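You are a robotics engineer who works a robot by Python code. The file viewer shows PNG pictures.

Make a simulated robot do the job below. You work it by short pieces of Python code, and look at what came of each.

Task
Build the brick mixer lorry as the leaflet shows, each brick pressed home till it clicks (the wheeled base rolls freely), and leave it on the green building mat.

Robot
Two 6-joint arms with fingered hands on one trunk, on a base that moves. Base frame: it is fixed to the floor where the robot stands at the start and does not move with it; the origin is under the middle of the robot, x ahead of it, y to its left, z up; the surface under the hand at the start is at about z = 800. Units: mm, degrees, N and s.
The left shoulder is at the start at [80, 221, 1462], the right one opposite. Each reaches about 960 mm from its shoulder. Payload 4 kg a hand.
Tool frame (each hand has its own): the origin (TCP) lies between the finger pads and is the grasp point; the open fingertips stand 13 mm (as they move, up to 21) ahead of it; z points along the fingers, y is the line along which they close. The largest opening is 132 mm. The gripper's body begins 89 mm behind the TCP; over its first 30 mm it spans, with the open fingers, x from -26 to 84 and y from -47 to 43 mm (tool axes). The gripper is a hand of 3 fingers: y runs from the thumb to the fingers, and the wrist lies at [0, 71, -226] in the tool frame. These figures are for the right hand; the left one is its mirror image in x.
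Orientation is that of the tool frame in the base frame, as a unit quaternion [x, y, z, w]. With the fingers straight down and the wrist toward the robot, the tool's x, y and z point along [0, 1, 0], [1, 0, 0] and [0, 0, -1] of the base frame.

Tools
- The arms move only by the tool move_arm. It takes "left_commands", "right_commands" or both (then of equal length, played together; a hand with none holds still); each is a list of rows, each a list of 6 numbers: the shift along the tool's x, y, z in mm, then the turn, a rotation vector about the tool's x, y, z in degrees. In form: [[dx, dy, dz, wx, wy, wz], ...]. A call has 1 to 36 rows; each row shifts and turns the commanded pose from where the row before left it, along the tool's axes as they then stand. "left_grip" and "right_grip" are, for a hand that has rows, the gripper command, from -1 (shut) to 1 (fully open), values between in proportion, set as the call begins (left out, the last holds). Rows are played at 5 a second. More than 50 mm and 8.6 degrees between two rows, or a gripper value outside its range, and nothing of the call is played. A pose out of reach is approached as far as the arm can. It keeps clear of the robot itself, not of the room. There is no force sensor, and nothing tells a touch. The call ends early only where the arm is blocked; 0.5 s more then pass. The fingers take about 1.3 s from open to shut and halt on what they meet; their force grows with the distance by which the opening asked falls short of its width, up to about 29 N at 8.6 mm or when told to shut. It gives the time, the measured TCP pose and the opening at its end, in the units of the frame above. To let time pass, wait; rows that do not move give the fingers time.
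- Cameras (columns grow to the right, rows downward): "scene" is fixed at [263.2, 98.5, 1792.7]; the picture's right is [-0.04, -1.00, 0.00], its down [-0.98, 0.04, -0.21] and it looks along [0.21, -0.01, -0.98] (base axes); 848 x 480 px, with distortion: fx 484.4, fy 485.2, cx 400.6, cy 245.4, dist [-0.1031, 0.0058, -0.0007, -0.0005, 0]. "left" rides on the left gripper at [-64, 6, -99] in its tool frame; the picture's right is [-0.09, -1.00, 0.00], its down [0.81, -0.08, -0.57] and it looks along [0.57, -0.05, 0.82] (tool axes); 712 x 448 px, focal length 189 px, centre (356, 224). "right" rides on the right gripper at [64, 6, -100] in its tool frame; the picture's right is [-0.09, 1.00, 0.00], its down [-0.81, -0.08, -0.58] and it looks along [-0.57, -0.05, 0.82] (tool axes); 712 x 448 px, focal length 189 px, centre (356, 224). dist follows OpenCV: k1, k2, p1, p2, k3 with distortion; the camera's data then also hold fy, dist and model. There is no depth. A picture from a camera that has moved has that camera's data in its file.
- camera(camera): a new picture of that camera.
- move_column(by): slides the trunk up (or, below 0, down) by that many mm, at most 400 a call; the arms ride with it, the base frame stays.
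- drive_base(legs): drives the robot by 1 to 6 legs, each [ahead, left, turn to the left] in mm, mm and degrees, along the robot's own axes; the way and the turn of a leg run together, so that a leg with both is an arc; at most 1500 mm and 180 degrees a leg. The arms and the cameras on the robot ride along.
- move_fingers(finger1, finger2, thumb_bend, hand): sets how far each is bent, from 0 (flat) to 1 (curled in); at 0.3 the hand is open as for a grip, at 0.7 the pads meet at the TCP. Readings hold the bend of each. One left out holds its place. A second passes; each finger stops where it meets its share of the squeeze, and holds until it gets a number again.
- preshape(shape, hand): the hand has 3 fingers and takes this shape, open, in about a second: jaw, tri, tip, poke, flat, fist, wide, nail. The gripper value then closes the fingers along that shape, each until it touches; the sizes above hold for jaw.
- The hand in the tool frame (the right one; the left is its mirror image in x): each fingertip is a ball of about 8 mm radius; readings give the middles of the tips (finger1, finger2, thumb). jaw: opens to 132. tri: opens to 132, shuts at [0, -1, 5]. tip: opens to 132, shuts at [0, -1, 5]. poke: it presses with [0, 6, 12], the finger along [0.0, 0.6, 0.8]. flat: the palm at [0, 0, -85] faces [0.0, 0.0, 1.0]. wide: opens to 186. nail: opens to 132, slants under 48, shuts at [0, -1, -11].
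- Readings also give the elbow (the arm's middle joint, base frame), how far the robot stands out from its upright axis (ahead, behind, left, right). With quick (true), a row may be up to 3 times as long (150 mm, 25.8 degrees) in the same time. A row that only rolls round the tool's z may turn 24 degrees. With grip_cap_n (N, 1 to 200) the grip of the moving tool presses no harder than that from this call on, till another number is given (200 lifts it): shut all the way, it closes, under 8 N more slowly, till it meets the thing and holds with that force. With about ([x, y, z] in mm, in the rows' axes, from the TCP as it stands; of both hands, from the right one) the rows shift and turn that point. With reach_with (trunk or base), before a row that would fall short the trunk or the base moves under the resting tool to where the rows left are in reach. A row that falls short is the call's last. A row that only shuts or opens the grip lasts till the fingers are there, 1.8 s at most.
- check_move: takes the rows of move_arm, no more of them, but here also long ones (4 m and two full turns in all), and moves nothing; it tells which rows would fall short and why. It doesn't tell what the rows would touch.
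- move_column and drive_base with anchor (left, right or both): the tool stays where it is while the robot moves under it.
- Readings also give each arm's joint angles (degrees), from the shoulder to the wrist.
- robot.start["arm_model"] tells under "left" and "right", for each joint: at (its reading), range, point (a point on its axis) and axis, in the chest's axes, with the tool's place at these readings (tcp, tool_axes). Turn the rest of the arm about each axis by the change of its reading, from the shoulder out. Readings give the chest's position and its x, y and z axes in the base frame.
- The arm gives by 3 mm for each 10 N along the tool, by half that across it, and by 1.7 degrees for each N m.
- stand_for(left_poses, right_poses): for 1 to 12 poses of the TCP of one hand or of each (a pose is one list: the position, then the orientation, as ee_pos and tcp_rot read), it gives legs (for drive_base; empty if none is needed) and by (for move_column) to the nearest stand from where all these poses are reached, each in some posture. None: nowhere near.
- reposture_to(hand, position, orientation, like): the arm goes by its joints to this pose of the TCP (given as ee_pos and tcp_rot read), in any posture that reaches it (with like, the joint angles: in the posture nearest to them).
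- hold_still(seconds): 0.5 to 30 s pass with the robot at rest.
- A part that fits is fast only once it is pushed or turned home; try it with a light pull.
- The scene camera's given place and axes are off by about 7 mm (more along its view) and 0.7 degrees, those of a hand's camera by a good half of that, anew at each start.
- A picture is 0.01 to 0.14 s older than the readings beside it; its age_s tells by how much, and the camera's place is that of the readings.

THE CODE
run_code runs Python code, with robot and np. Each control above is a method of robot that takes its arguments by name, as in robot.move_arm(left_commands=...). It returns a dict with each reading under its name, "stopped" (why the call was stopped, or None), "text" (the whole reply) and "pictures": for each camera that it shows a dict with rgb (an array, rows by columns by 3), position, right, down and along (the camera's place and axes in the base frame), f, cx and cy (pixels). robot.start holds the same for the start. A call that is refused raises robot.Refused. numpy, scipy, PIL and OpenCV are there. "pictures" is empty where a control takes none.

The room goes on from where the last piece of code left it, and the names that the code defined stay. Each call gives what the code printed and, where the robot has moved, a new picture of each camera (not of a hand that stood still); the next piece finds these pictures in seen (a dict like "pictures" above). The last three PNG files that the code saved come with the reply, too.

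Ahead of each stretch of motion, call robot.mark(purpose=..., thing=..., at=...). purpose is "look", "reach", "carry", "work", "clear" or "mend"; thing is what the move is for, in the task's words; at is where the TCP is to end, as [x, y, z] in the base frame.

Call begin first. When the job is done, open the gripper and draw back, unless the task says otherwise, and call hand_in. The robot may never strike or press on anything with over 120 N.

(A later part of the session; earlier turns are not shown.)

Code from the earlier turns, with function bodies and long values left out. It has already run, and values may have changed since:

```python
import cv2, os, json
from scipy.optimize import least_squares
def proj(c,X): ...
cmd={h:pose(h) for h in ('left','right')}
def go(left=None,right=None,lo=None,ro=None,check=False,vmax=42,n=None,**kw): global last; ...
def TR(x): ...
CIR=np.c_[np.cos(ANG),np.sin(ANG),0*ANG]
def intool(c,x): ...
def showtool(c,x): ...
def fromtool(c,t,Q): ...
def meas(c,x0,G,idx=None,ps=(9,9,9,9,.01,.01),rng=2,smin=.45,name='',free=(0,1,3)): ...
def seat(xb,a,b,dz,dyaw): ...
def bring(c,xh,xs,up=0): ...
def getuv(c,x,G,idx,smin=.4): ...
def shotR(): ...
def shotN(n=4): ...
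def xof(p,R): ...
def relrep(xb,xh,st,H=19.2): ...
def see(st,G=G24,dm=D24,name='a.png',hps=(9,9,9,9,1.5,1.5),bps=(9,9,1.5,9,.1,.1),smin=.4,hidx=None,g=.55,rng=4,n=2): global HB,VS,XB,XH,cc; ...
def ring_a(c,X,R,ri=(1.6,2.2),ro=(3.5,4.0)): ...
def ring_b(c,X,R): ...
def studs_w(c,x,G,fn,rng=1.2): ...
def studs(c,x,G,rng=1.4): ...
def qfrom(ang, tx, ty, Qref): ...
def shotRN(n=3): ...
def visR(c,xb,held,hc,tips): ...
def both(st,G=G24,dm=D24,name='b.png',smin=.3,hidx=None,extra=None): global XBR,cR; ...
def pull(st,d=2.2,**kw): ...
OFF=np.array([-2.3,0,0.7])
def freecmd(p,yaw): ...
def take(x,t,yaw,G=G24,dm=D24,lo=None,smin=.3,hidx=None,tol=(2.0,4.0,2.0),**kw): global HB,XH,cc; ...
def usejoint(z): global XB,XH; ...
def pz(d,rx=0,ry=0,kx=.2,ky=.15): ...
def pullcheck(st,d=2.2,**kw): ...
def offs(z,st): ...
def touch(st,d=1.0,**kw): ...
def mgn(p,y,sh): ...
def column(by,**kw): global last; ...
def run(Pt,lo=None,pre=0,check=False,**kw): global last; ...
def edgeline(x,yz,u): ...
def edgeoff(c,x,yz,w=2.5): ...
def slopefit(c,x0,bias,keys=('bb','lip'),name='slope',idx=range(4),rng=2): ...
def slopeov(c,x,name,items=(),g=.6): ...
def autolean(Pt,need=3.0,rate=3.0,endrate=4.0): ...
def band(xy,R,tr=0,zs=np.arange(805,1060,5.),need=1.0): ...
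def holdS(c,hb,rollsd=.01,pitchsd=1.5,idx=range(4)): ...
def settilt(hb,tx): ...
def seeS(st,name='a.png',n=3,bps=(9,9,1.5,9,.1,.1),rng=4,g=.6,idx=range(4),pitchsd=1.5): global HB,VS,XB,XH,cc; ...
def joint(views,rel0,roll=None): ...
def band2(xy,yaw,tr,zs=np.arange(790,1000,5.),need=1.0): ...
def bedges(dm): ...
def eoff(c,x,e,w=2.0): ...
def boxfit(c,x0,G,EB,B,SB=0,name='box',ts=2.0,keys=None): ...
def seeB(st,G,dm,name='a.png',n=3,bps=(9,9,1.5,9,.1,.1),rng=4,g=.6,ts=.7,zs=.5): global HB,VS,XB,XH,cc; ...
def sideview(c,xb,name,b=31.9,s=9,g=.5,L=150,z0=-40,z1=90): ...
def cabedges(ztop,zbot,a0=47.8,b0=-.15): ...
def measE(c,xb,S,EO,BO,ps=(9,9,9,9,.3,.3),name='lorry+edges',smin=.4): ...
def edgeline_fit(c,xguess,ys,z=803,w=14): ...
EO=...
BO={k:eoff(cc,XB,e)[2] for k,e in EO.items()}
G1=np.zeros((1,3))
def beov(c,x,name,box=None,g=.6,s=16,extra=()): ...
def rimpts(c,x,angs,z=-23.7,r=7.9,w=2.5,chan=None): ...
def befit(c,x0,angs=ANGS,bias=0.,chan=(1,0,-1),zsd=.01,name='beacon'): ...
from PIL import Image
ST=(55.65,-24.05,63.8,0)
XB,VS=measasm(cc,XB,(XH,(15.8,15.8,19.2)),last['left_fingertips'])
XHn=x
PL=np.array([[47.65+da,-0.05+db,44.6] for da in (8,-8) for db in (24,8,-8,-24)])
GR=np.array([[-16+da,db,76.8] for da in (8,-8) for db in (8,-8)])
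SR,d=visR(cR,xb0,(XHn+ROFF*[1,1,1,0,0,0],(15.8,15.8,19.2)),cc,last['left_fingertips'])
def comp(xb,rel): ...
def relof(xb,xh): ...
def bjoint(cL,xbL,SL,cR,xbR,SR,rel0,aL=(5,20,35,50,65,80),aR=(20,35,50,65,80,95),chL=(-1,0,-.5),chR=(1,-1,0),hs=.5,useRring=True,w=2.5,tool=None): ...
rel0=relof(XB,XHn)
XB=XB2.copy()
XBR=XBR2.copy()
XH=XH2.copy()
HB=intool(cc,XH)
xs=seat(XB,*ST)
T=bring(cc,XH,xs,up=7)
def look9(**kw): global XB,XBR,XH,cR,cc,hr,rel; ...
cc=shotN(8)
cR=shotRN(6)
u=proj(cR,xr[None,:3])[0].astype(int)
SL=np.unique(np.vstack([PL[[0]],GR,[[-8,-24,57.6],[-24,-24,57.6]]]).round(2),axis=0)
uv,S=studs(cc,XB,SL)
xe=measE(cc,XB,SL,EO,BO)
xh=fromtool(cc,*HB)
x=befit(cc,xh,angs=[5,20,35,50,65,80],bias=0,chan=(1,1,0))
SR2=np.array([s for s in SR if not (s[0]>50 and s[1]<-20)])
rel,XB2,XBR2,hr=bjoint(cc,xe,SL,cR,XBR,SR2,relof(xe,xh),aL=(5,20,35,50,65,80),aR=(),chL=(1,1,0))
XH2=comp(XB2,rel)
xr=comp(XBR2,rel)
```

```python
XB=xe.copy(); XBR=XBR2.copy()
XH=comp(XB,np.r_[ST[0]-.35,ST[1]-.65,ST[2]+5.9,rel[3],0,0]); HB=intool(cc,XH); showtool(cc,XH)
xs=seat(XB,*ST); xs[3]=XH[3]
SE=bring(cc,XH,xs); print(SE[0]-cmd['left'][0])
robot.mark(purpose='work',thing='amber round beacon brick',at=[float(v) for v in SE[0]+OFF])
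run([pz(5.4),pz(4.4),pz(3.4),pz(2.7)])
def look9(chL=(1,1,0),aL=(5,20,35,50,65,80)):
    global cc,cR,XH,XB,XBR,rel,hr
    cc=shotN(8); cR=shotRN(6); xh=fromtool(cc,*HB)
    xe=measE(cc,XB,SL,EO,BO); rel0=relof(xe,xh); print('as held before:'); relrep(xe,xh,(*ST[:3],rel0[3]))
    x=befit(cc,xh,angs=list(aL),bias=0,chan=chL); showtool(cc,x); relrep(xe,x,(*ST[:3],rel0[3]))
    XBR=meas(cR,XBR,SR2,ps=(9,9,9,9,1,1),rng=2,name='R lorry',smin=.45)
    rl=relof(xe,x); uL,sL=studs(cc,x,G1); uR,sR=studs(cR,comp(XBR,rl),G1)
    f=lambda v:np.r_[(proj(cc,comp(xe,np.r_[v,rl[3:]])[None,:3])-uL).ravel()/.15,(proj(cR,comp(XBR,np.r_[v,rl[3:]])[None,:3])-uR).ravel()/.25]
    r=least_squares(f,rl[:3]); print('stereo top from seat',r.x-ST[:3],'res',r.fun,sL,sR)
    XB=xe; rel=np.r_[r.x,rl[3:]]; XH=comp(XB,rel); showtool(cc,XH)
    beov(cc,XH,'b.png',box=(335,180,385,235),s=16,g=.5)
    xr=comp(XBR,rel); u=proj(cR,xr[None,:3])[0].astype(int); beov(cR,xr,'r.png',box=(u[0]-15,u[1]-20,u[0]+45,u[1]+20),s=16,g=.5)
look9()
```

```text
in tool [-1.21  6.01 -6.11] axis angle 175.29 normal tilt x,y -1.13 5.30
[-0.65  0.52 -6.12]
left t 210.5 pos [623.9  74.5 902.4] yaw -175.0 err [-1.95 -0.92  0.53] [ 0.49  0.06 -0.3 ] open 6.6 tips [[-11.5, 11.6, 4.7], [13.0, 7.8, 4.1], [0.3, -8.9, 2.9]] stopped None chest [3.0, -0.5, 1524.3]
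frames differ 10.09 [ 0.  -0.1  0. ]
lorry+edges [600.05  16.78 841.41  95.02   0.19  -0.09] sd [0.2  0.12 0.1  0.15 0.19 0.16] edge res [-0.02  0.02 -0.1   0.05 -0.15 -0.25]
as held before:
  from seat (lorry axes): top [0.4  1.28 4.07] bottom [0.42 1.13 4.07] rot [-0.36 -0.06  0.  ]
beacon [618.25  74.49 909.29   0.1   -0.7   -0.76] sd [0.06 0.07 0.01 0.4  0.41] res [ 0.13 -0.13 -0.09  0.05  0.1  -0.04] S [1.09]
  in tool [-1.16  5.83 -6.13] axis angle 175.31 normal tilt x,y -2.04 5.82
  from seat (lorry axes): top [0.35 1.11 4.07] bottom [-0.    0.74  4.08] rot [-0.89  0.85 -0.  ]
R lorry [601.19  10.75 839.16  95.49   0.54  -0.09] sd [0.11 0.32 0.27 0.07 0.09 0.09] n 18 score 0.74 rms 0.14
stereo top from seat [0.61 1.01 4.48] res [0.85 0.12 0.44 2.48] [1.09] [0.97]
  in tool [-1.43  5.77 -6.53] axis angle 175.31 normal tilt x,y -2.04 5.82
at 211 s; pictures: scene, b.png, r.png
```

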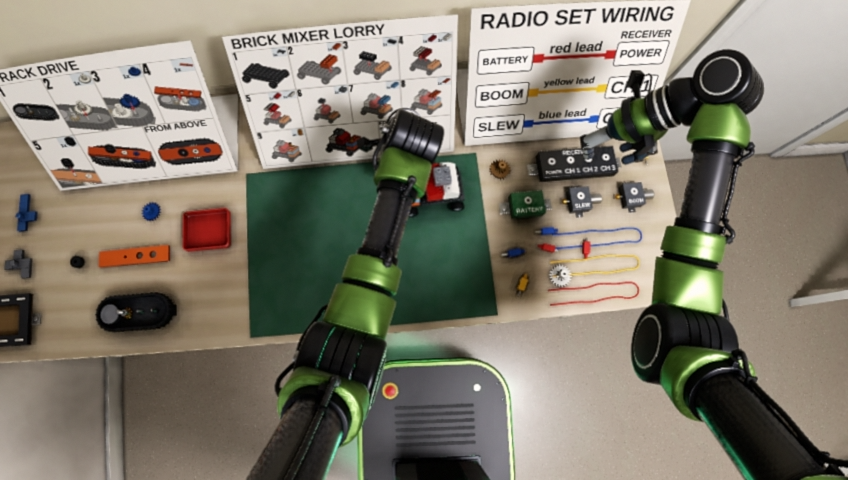

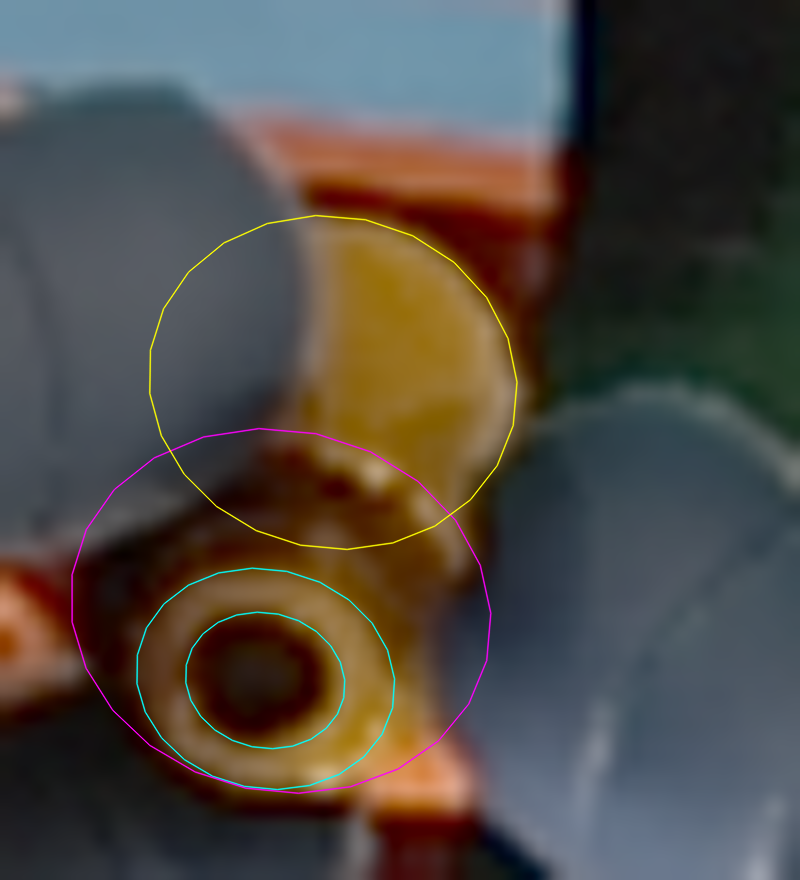

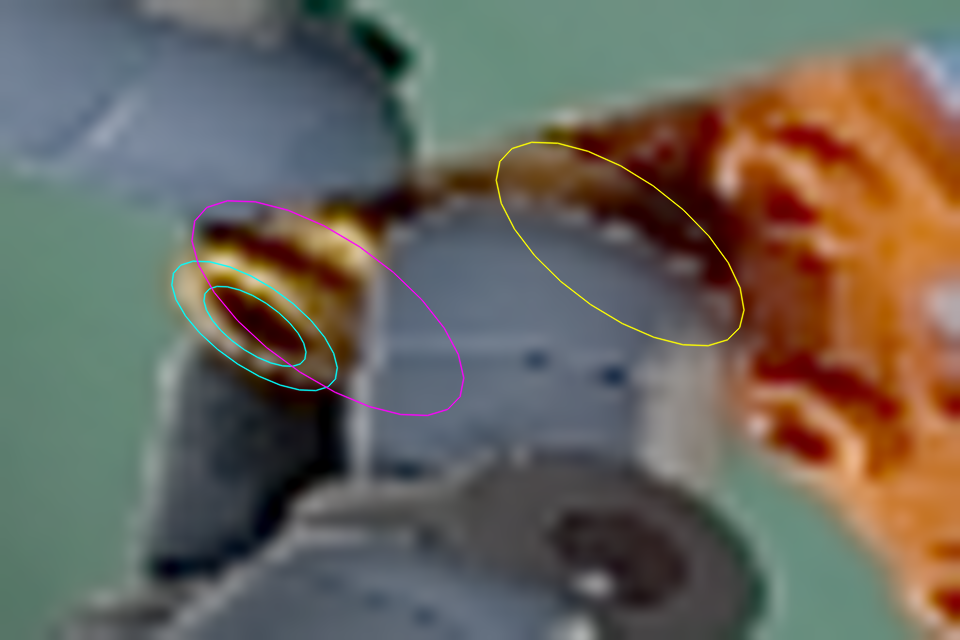

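```python
robot.mark(purpose='mend',thing='amber round beacon brick',at=[float(v) for v in SE[0]+OFF+[.7,-.6,5]])
cRprev=cR; uRprev=studs(cR,comp(XBR,rel),G1)[0]
S0=SE; SE=(SE[0]+[.65,-.55,0],SE[1])
run([(S0[0]+[0,0,4.3],S0[1]),pz(5.2),pz(5.2)])
look9(); print(studs(cR,comp(XBR,rel),G1)[0]-uRprev)
```

```text
left t 211.6 pos [625.4  74.3 903.8] yaw -175.0 err [-1.1  -0.57 -0.57] [ 0.4   0.14 -0.29] open 6.7 tips [[-11.5, 11.6, 4.7], [13.0, 7.8, 4.1], [0.3, -8.9, 2.9]] stopped None chest [3.2, -0.5, 1524.2]
frames differ 11.18 [0. 0. 0.]
lorry+edges [599.82  17.6  841.69  95.49  -0.18  -0.26] sd [0.2  0.13 0.1  0.17 0.19 0.15] edge res [ 0.06  0.12  0.07  0.3  -0.11  0.07]
as held before:
  from seat (lorry axes): top [-0.71 -0.18  5.58] bottom [-0.72 -0.16  5.58] rot [0.05 0.02 0.  ]
beacon [618.79  74.19 911.39   0.12   0.07   0.09] sd [0.06 0.07 0.01 0.41 0.41] res [ 0.14 -0.   -0.16 -0.06  0.02  0.11] S [1.12]
  in tool [-1.1   5.73 -6.14] axis angle 175.29 normal tilt x,y -1.30 5.09
  from seat (lorry axes): top [-0.82 -0.46  5.58] bottom [-0.89 -0.36  5.58] rot [ 0.26  0.18 -0.  ]
R lorry [601.16  10.63 839.3   95.45   0.58  -0.19] sd [0.13 0.38 0.31 0.07 0.1  0.09] n 18 score 0.73 rms 0.23
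stereo top from seat [-0.92 -0.41  5.42] res [-0.43 -0.06 -0.2  -1.24] [1.12] [0.59]
  in tool [-1.    5.76 -5.98] axis angle 175.29 normal tilt x,y -1.30 5.09
[[-1.   -0.23]]
at 212 s; pictures: scene, b.png, r.png
```

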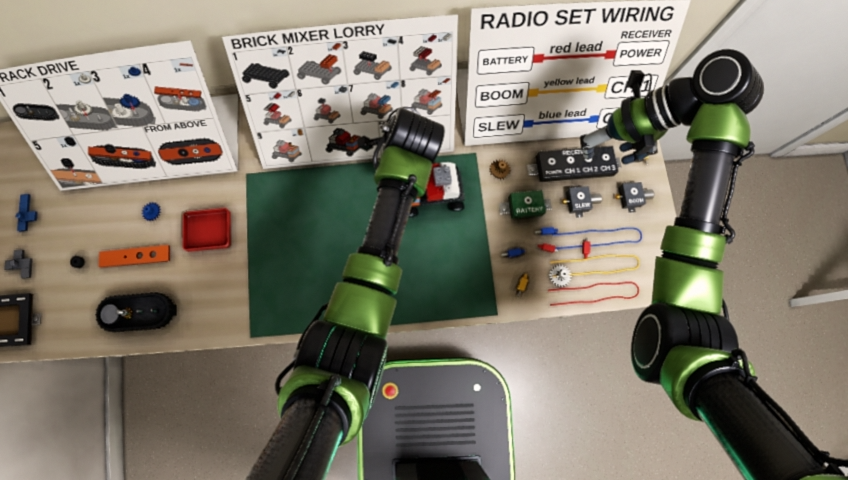

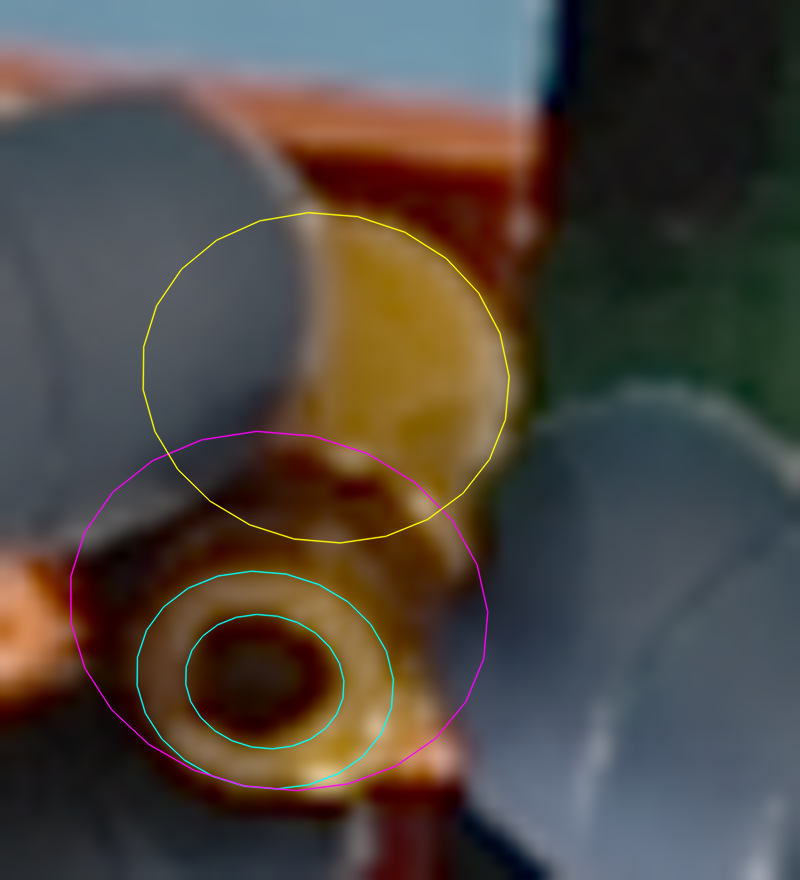

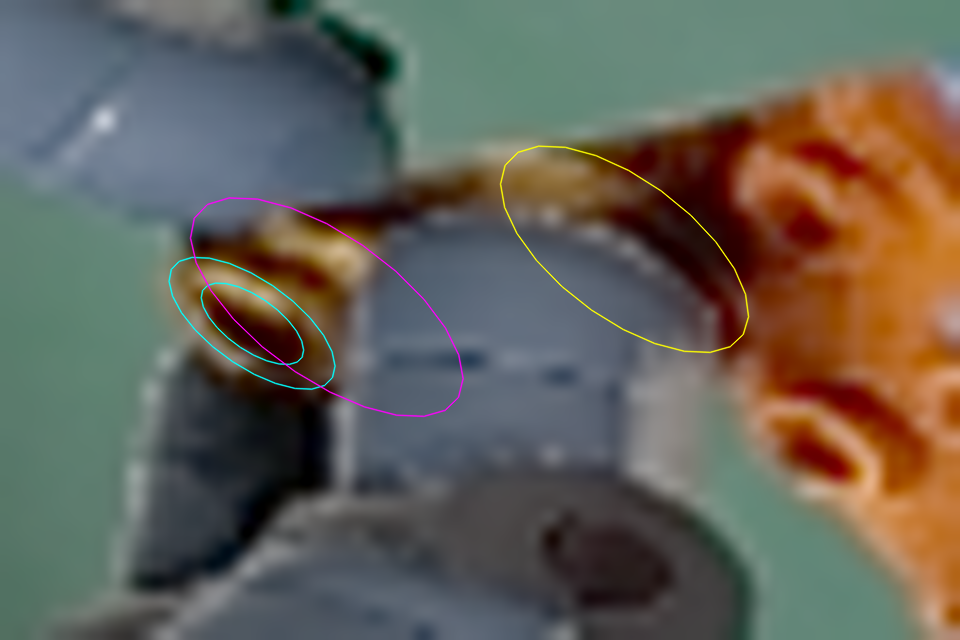

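```python
cc=shotN(20); cR=shotRN(16)
xe=measE(cc,XB,SL,EO,BO)
p,R=TR(xe)
def box_lines(x):
    p,R=TR(x); out=[]
    for z in (40.1,33.9,14.7):
        out.append((p+np.array([[63.55,-31.95,z],[63.55,0,z],[63.55,-31.95,z],[31.75,-31.95,z]])@R.T,(0,255,0)))
    out.append((p+(np.array([55.65,-24.05,44.6])+4.7*CIR)@R.T,(255,0,0)))
    return out
XH=comp(xe,rel)
beov(cc,XH,'b.png',box=(340,178,380,228),s=22,g=.5,extra=box_lines(xe))
im=(255*(np.clip(cc['rgb'][178:228,340:380],0,255)/255.)**.5).astype(np.uint8); Image.fromarray(cv2.resize(im,None,fx=22,fy=22,interpolation=cv2.INTER_CUBIC)).save('b0.png')
XBR=meas(cR,XBR,SR2,ps=(9,9,9,9,1,1),rng=2,name='R lorry',smin=.45)
xr=comp(XBR,rel); u=proj(cR,xr[None,:3])[0].astype(int); beov(cR,xr,'r.png',box=(u[0]-12,u[1]-20,u[0]+52,u[1]+20),s=20,g=.5,extra=box_lines(XBR))
```

```text
frames differ 3.52 [0. 0. 0.]
lorry+edges [599.84  17.61 841.7   95.52  -0.2   -0.26] sd [0.2  0.13 0.1  0.18 0.2  0.15] edge res [ 0.07  0.13  0.08  0.32 -0.12  0.09]
R lorry [601.16  10.63 839.3   95.45   0.59  -0.19] sd [0.13 0.37 0.31 0.07 0.1  0.09] n 18 score 0.73 rms 0.23
at 212 s; pictures: b.png, b0.png, r.png
```

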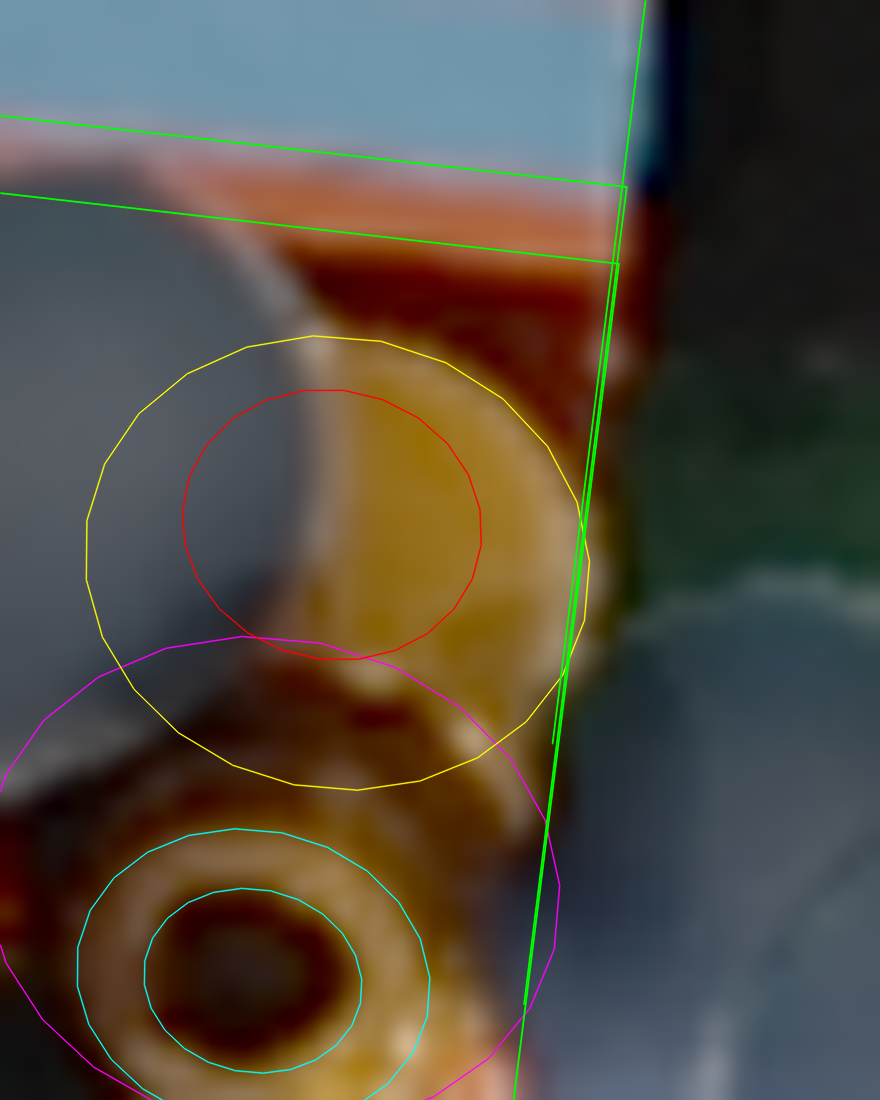

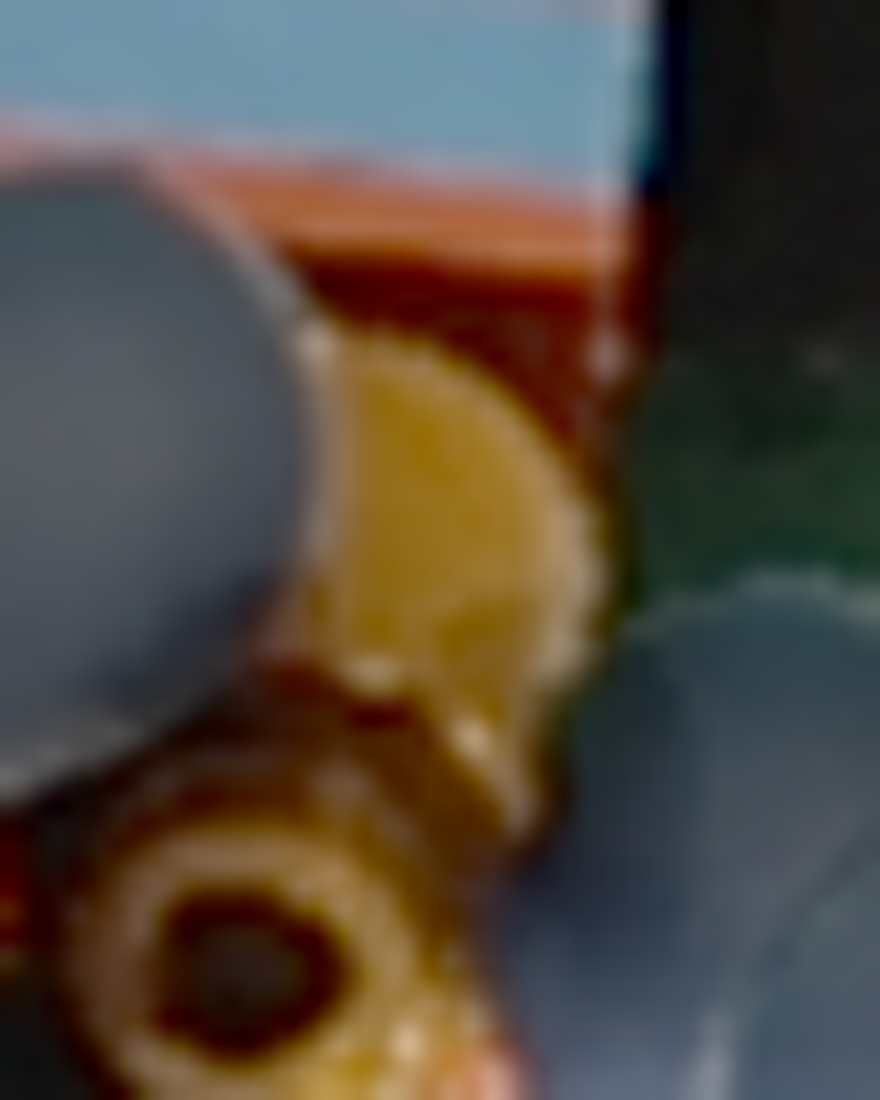

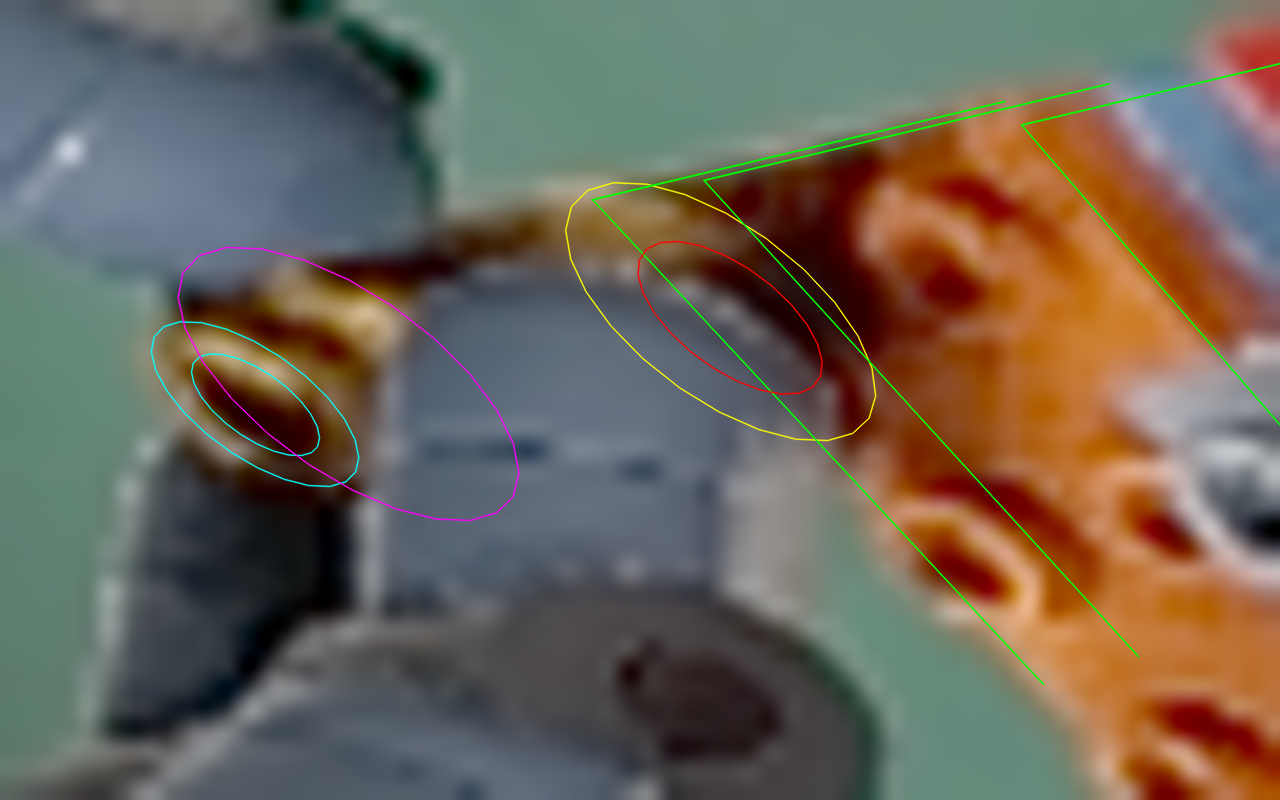

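```python
robot.mark(purpose='work',thing='amber round beacon brick',at=[float(v) for v in SE[0]+OFF])
XB=xe; HB=intool(cc,XH)
uRprev=studs(cR,comp(XBR,rel),G1)[0]
run([pz(4.4),pz(3.6),pz(2.8),pz(2.0)])
look9(); print(studs(cR,comp(XBR,rel),G1)[0]-uRprev)
beov(cc,XH,'b.png',box=(340,178,380,228),s=22,g=.5,extra=box_lines(XB))
```

```text
left t 212.5 pos [624.5  74.6 900.9] yaw -175.0 err [-2.   -0.27 -0.27] [ 0.4   0.14 -0.29] open 6.7 tips [[-11.5, 11.6, 4.7], [13.0, 7.8, 4.1], [0.3, -8.9, 2.9]] stopped None chest [3.0, -0.5, 1524.3]
frames differ 7.93 [0. 0. 0.]
lorry+edges [600.5   16.46 841.02  95.3   -0.05  -0.2 ] sd [0.18 0.12 0.1  0.15 0.17 0.14] edge res [-0.03  0.05  0.13  0.18 -0.06  0.09]
as held before:
  from seat (lorry axes): top [-0.34 -0.34  3.12] bottom [-0.44 -0.32  3.12] rot [0.05 0.24 0.  ]
beacon [619.65  73.5  908.15   0.14  -0.17   0.45] sd [0.06 0.07 0.01 0.4  0.4 ] res [-0.07  0.07 -0.03  0.04  0.02 -0.05] S [1.1]
  in tool [-0.98  5.79 -5.99] axis angle 175.31 normal tilt x,y -1.40 4.65
  from seat (lorry axes): top [-0.38 -0.34  3.12] bottom [-0.52 -0.13  3.12] rot [ 0.51  0.33 -0.  ]
R lorry [601.12  11.2  839.01  95.42   0.58  -0.19] sd [0.12 0.35 0.29 0.07 0.09 0.08] n 18 score 0.74 rms 0.21
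stereo top from seat [ 0.02 -0.42  3.73] res [0.38 0.05 0.18 1.1 ] [1.1] [0.81]
  in tool [-1.39  5.78 -6.6 ] axis angle 175.31 normal tilt x,y -1.40 4.65
[[ 0.83 -0.84]]
at 212 s; pictures: scene, r.png, b.png
```

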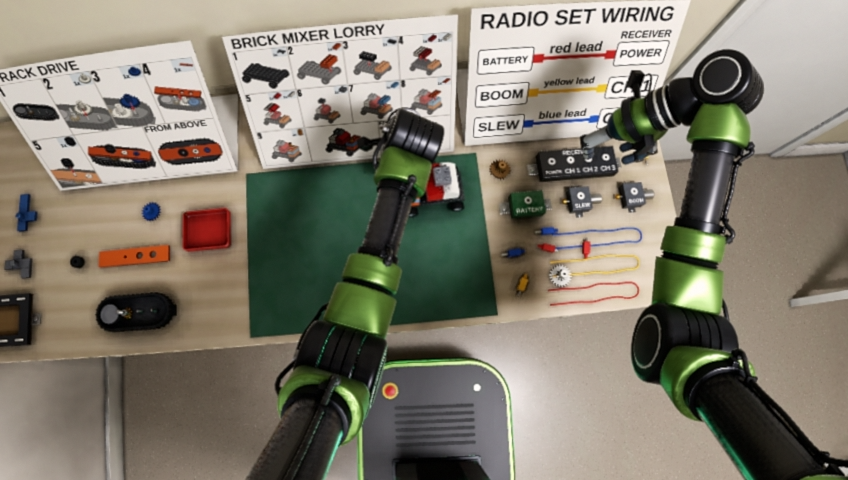

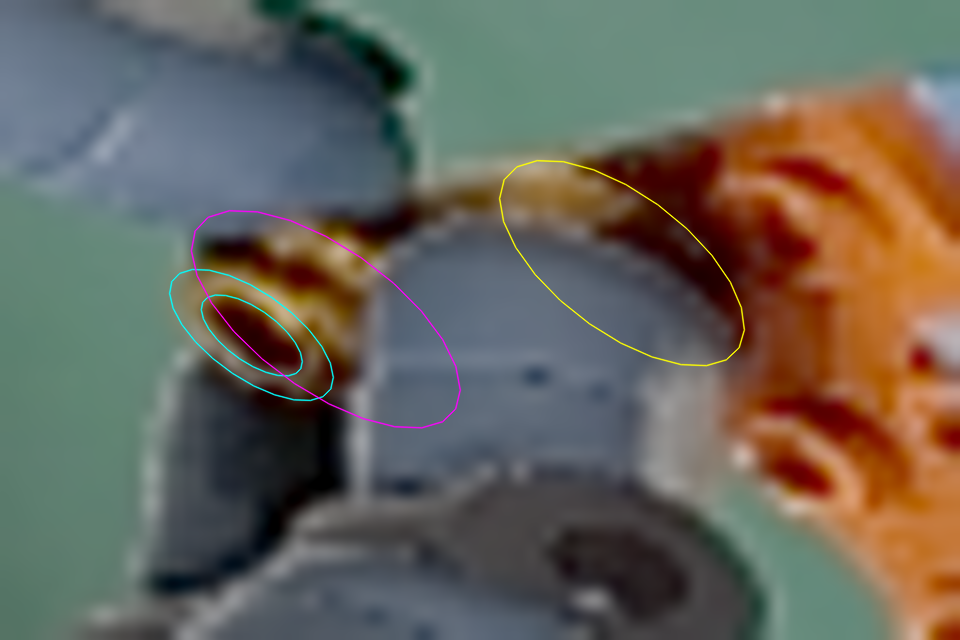

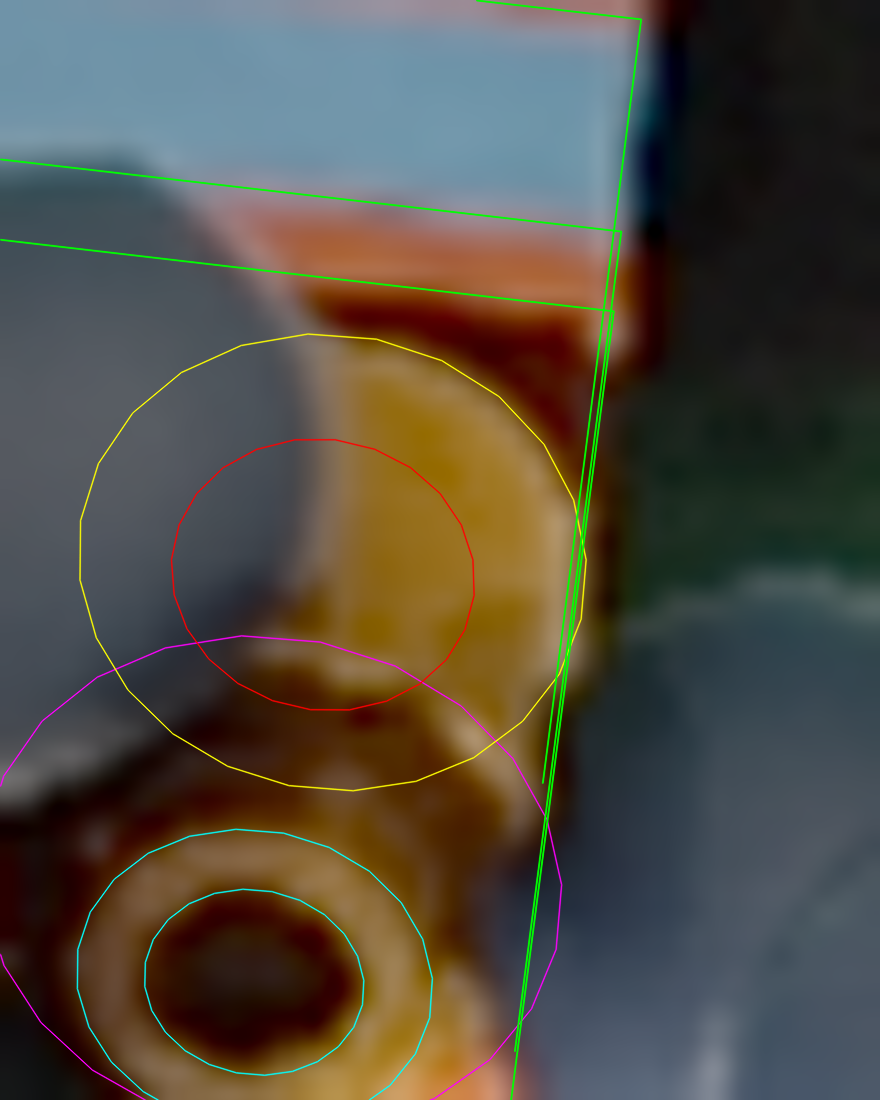

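```python
run([pz(1.0),pz(0),pz(-.8,kx=0,ky=0),pz(-1.5,kx=0,ky=0)])
look9()
beov(cc,XH,'b.png',box=(340,178,380,228),s=22,g=.5,extra=box_lines(XB))
```

```text
left t 213.5 pos [624.1  74.  898.4] yaw -175.1 err [-2.4  -0.87  0.73] [ 0.4   0.14 -0.45] open 6.1 tips [[-11.8, 10.7, 4.0], [13.0, 7.8, 4.1], [-0.4, -9.9, 3.4]] stopped None chest [4.6, -0.7, 1524.6]
frames differ 13.16 [0. 0. 0.]
lorry+edges [599.98  17.03 841.5   95.34  -0.05  -0.23] sd [0.17 0.12 0.09 0.14 0.16 0.13] edge res [ 0.04  0.09  0.07  0.15 -0.11  0.  ]
as held before:
  from seat (lorry axes): top [-0.79 -0.65 -0.09] bottom [-0.86 -0.58 -0.09] rot [0.16 0.17 0.  ]
beacon [620.39  73.21 905.46   0.14   0.8    3.39] sd [0.06 0.07 0.01 0.42 0.41] res [ 0.08 -0.13 -0.07  0.12  0.08 -0.08] S [1.13]
  in tool [-0.46  4.88 -6.09] axis angle 175.29 normal tilt x,y -0.29 1.92
  from seat (lorry axes): top [-1.36 -1.56 -0.08] bottom [-1.01 -0.17 -0.04] rot [ 3.36 -0.86 -0.01]
R lorry [601.3   11.18 839.33  95.34   0.59  -0.2 ] sd [0.12 0.34 0.29 0.07 0.09 0.08] n 18 score 0.75 rms 0.17
stereo top from seat [-0.95 -1.61  0.53] res [0.14 0.02 0.07 0.42] [1.13] [0.81]
  in tool [-0.88  4.89 -6.69] axis angle 175.29 normal tilt x,y -0.29 1.92
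at 213 s; pictures: scene, left, r.png, b.png
```

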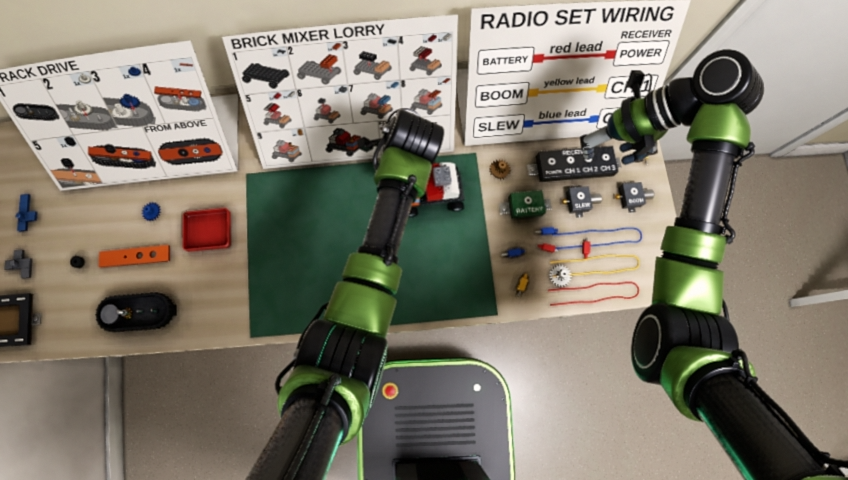

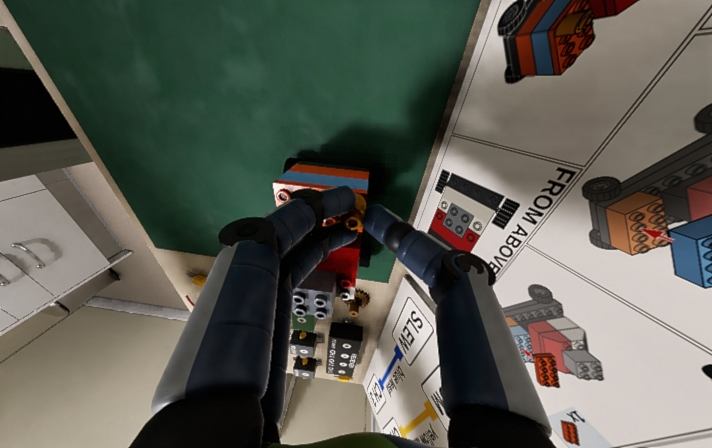

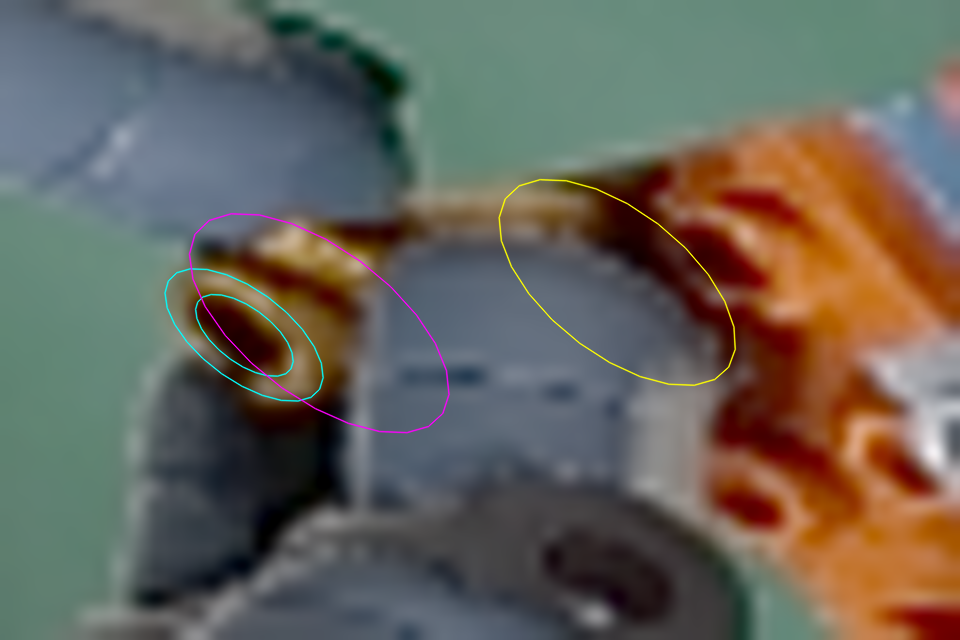

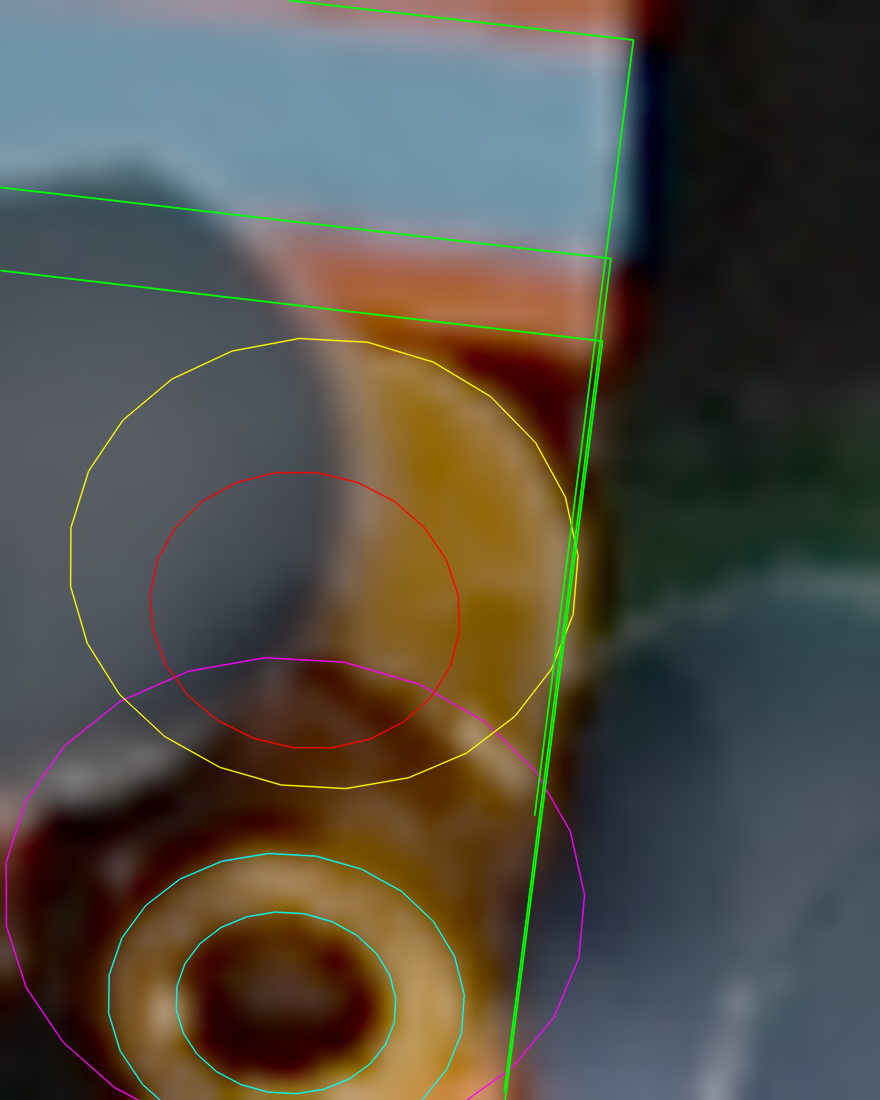

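```python
HB=intool(cc,XH)
SE=(SE[0]+[-1.6,.4,0],SE[1])
run([(cmd['left'][0]+[-.8,.2,0],SE[1]),pz(-1.7,kx=0,ky=0),pz(-2.3,kx=0,ky=0),pz(-2.8,kx=0,ky=0)])
look9()
beov(cc,XH,'b.png',box=(340,178,380,228),s=22,g=.5,extra=box_lines(XB))
```

```text
left t 214.3 pos [624.5  75.4 897.4] yaw -175.1 err [-0.4   0.13  1.03] [ 0.49 -0.1  -0.38] open 6.1 tips [[-11.8, 10.7, 4.0], [13.0, 7.8, 4.1], [-0.4, -9.9, 3.4]] stopped None chest [5.1, -0.6, 1524.6]
frames differ 14.67 [0. 0. 0.]
lorry+edges [601.21  18.38 841.42  95.27  -0.08  -0.26] sd [0.17 0.11 0.08 0.13 0.16 0.13] edge res [-0.13 -0.03  0.14  0.07  0.06  0.02]
as held before:
  from seat (lorry axes): top [-0.94 -1.16 -0.11] bottom [-0.62  0.19 -0.06] rot [ 3.26 -0.79 -0.  ]
beacon [621.24  74.88 905.4    0.17   0.64   2.36] sd [0.06 0.07 0.01 0.44 0.43] res [-0.16  0.01  0.09  0.19  0.01 -0.22] S [1.12]
  in tool [-0.89  4.87 -6.7 ] axis angle 175.32 normal tilt x,y -0.50 2.80
  from seat (lorry axes): top [-0.93 -1.18 -0.11] bottom [-0.69 -0.19 -0.08] rot [ 2.38 -0.58  0.  ]
R lorry [600.97  11.79 839.05  95.51   0.64  -0.17] sd [0.12 0.39 0.32 0.07 0.1  0.09] n 17 score 0.75 rms 0.15
stereo top from seat [-0.71 -1.21  0.22] res [0.14 0.02 0.07 0.4 ] [1.12] [0.97]
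  in tool [-1.12  4.87 -7.02] axis angle 175.32 normal tilt x,y -0.50 2.80
at 214 s; pictures: scene, r.png, b.png
```

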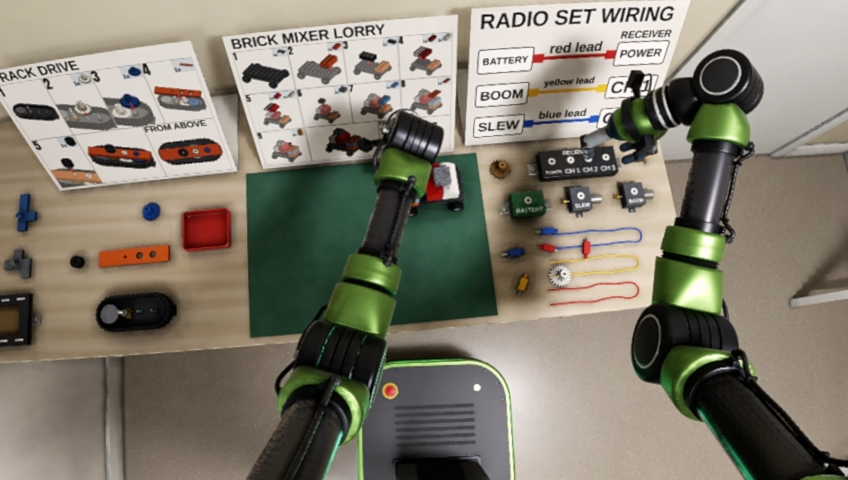

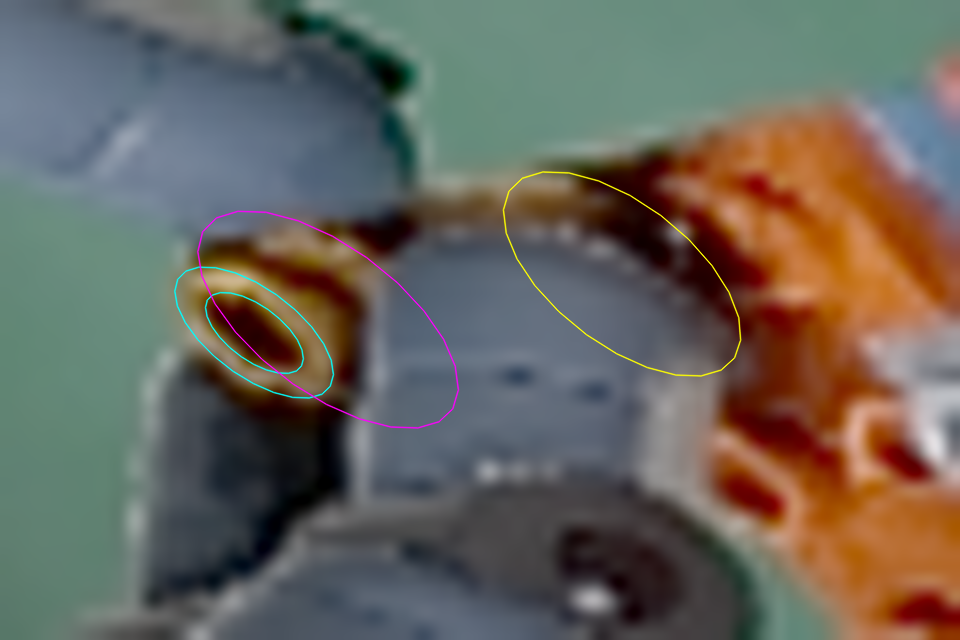

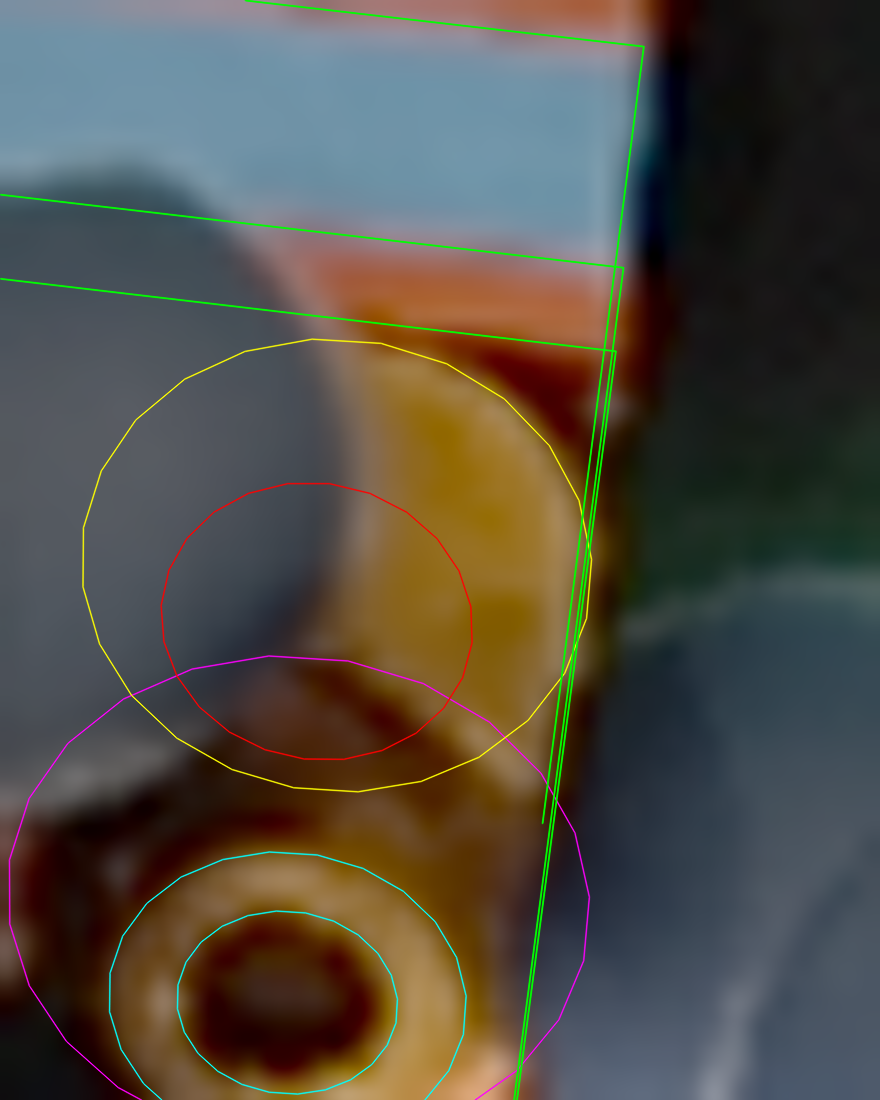

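```python
HB=intool(cc,XH); XBRprev=XBR.copy(); XBprev=XB.copy()
S1=SE; SE=(SE[0]+[.9,0,0],SE[1])
run([(S1[0]+[.3,0,-1.2],SE[1]),(S1[0]+[.7,0,.3],SE[1]),pz(1.3),pz(2.2)])
cc=shotN(8); cR=shotRN(6)
XB=measE(cc,XB,SL,EO,BO,ps=(9,9,9,9,3,3))
XBR=meas(cR,XBR,SR2,ps=(9,9,9,9,3,3),rng=2,name='R lorry',smin=.45); print(XBR-XBRprev)
xh=fromtool(cc,*HB); x=befit(cc,xh,angs=[5,20,35,50,65],bias=0,chan=(1,1,0)); showtool(cc,x); rl=relof(XB,x); relrep(XB,x,(*ST[:3],rl[3]))
def stereo(rl):
    uL,sL=studs(cc,comp(XB,rl),G1); uR,sR=studs_w(cR,comp(XBR,rl),G1,ring_b,2.2)
    f=lambda v:np.r_[(proj(cc,comp(XB,np.r_[v,rl[3:]])[None,:3])-uL).ravel()/.15,(proj(cR,comp(XBR,np.r_[v,rl[3:]])[None,:3])-uR).ravel()/.25]
    r=least_squares(f,rl[:3]); print('stereo top from seat',r.x-ST[:3],'res',r.fun,sL,sR); return np.r_[r.x,rl[3:]]
rel=stereo(rl); XH=comp(XB,rel); showtool(cc,XH)
beov(cc,XH,'b.png',box=(340,178,380,228),s=22,g=.5,extra=box_lines(XB))
xr=comp(XBR,rel); u=proj(cR,xr[None,:3])[0].astype(int); beov(cR,xr,'r.png',box=(u[0]-15,u[1]-20,u[0]+45,u[1]+20),s=16,g=.5)
```

```text
left t 216.2 pos [623.6  75.5 901.5] yaw -175.0 err [-2.2   0.23  0.13] [ 0.4   0.14 -0.29] open 6.4 tips [[-11.6, 11.7, 3.9], [13.0, 7.8, 4.1], [-0.4, -9.9, 3.4]] stopped None chest [4.1, -1.1, 1524.2]
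frames differ 3.87 [ 0.1 -0.1 -0.1]
lorry+edges [599.72  18.68 842.05  95.65   0.17  -1.17] sd [0.21 0.15 0.11 0.16 0.22 0.26] edge res [ 0.12  0.02 -0.02 -0.07 -0.22  0.08]
R lorry [600.61  12.7  840.2   95.94   0.48  -1.25] sd [0.12 0.36 0.3  0.08 0.09 0.09] n 16 score 0.57 rms 0.14
[-0.36  0.91  1.15  0.43 -0.17 -1.08]
beacon [619.19  75.16 908.74   0.09   0.54   2.02] sd [0.06 0.07 0.01 0.52 0.47] res [-0.12  0.08  0.08  0.02 -0.1 ] S [1.12]
  in tool [-1.52  5.32 -6.97] axis angle 175.33 normal tilt x,y -0.62 3.24
  from seat (lorry axes): top [-0.02 -0.7   1.85] bottom [-0.2   0.04  1.86] rot [1.79 0.43 0.  ]
stereo top from seat [-0.62 -0.66  0.98] res [0.17 0.02 0.09 0.48] [1.12] [0.97]
  in tool [-0.92  5.27 -6.11] axis angle 175.33 normal tilt x,y -0.62 3.24
at 216 s; pictures: scene, left, b.png, r.png
```

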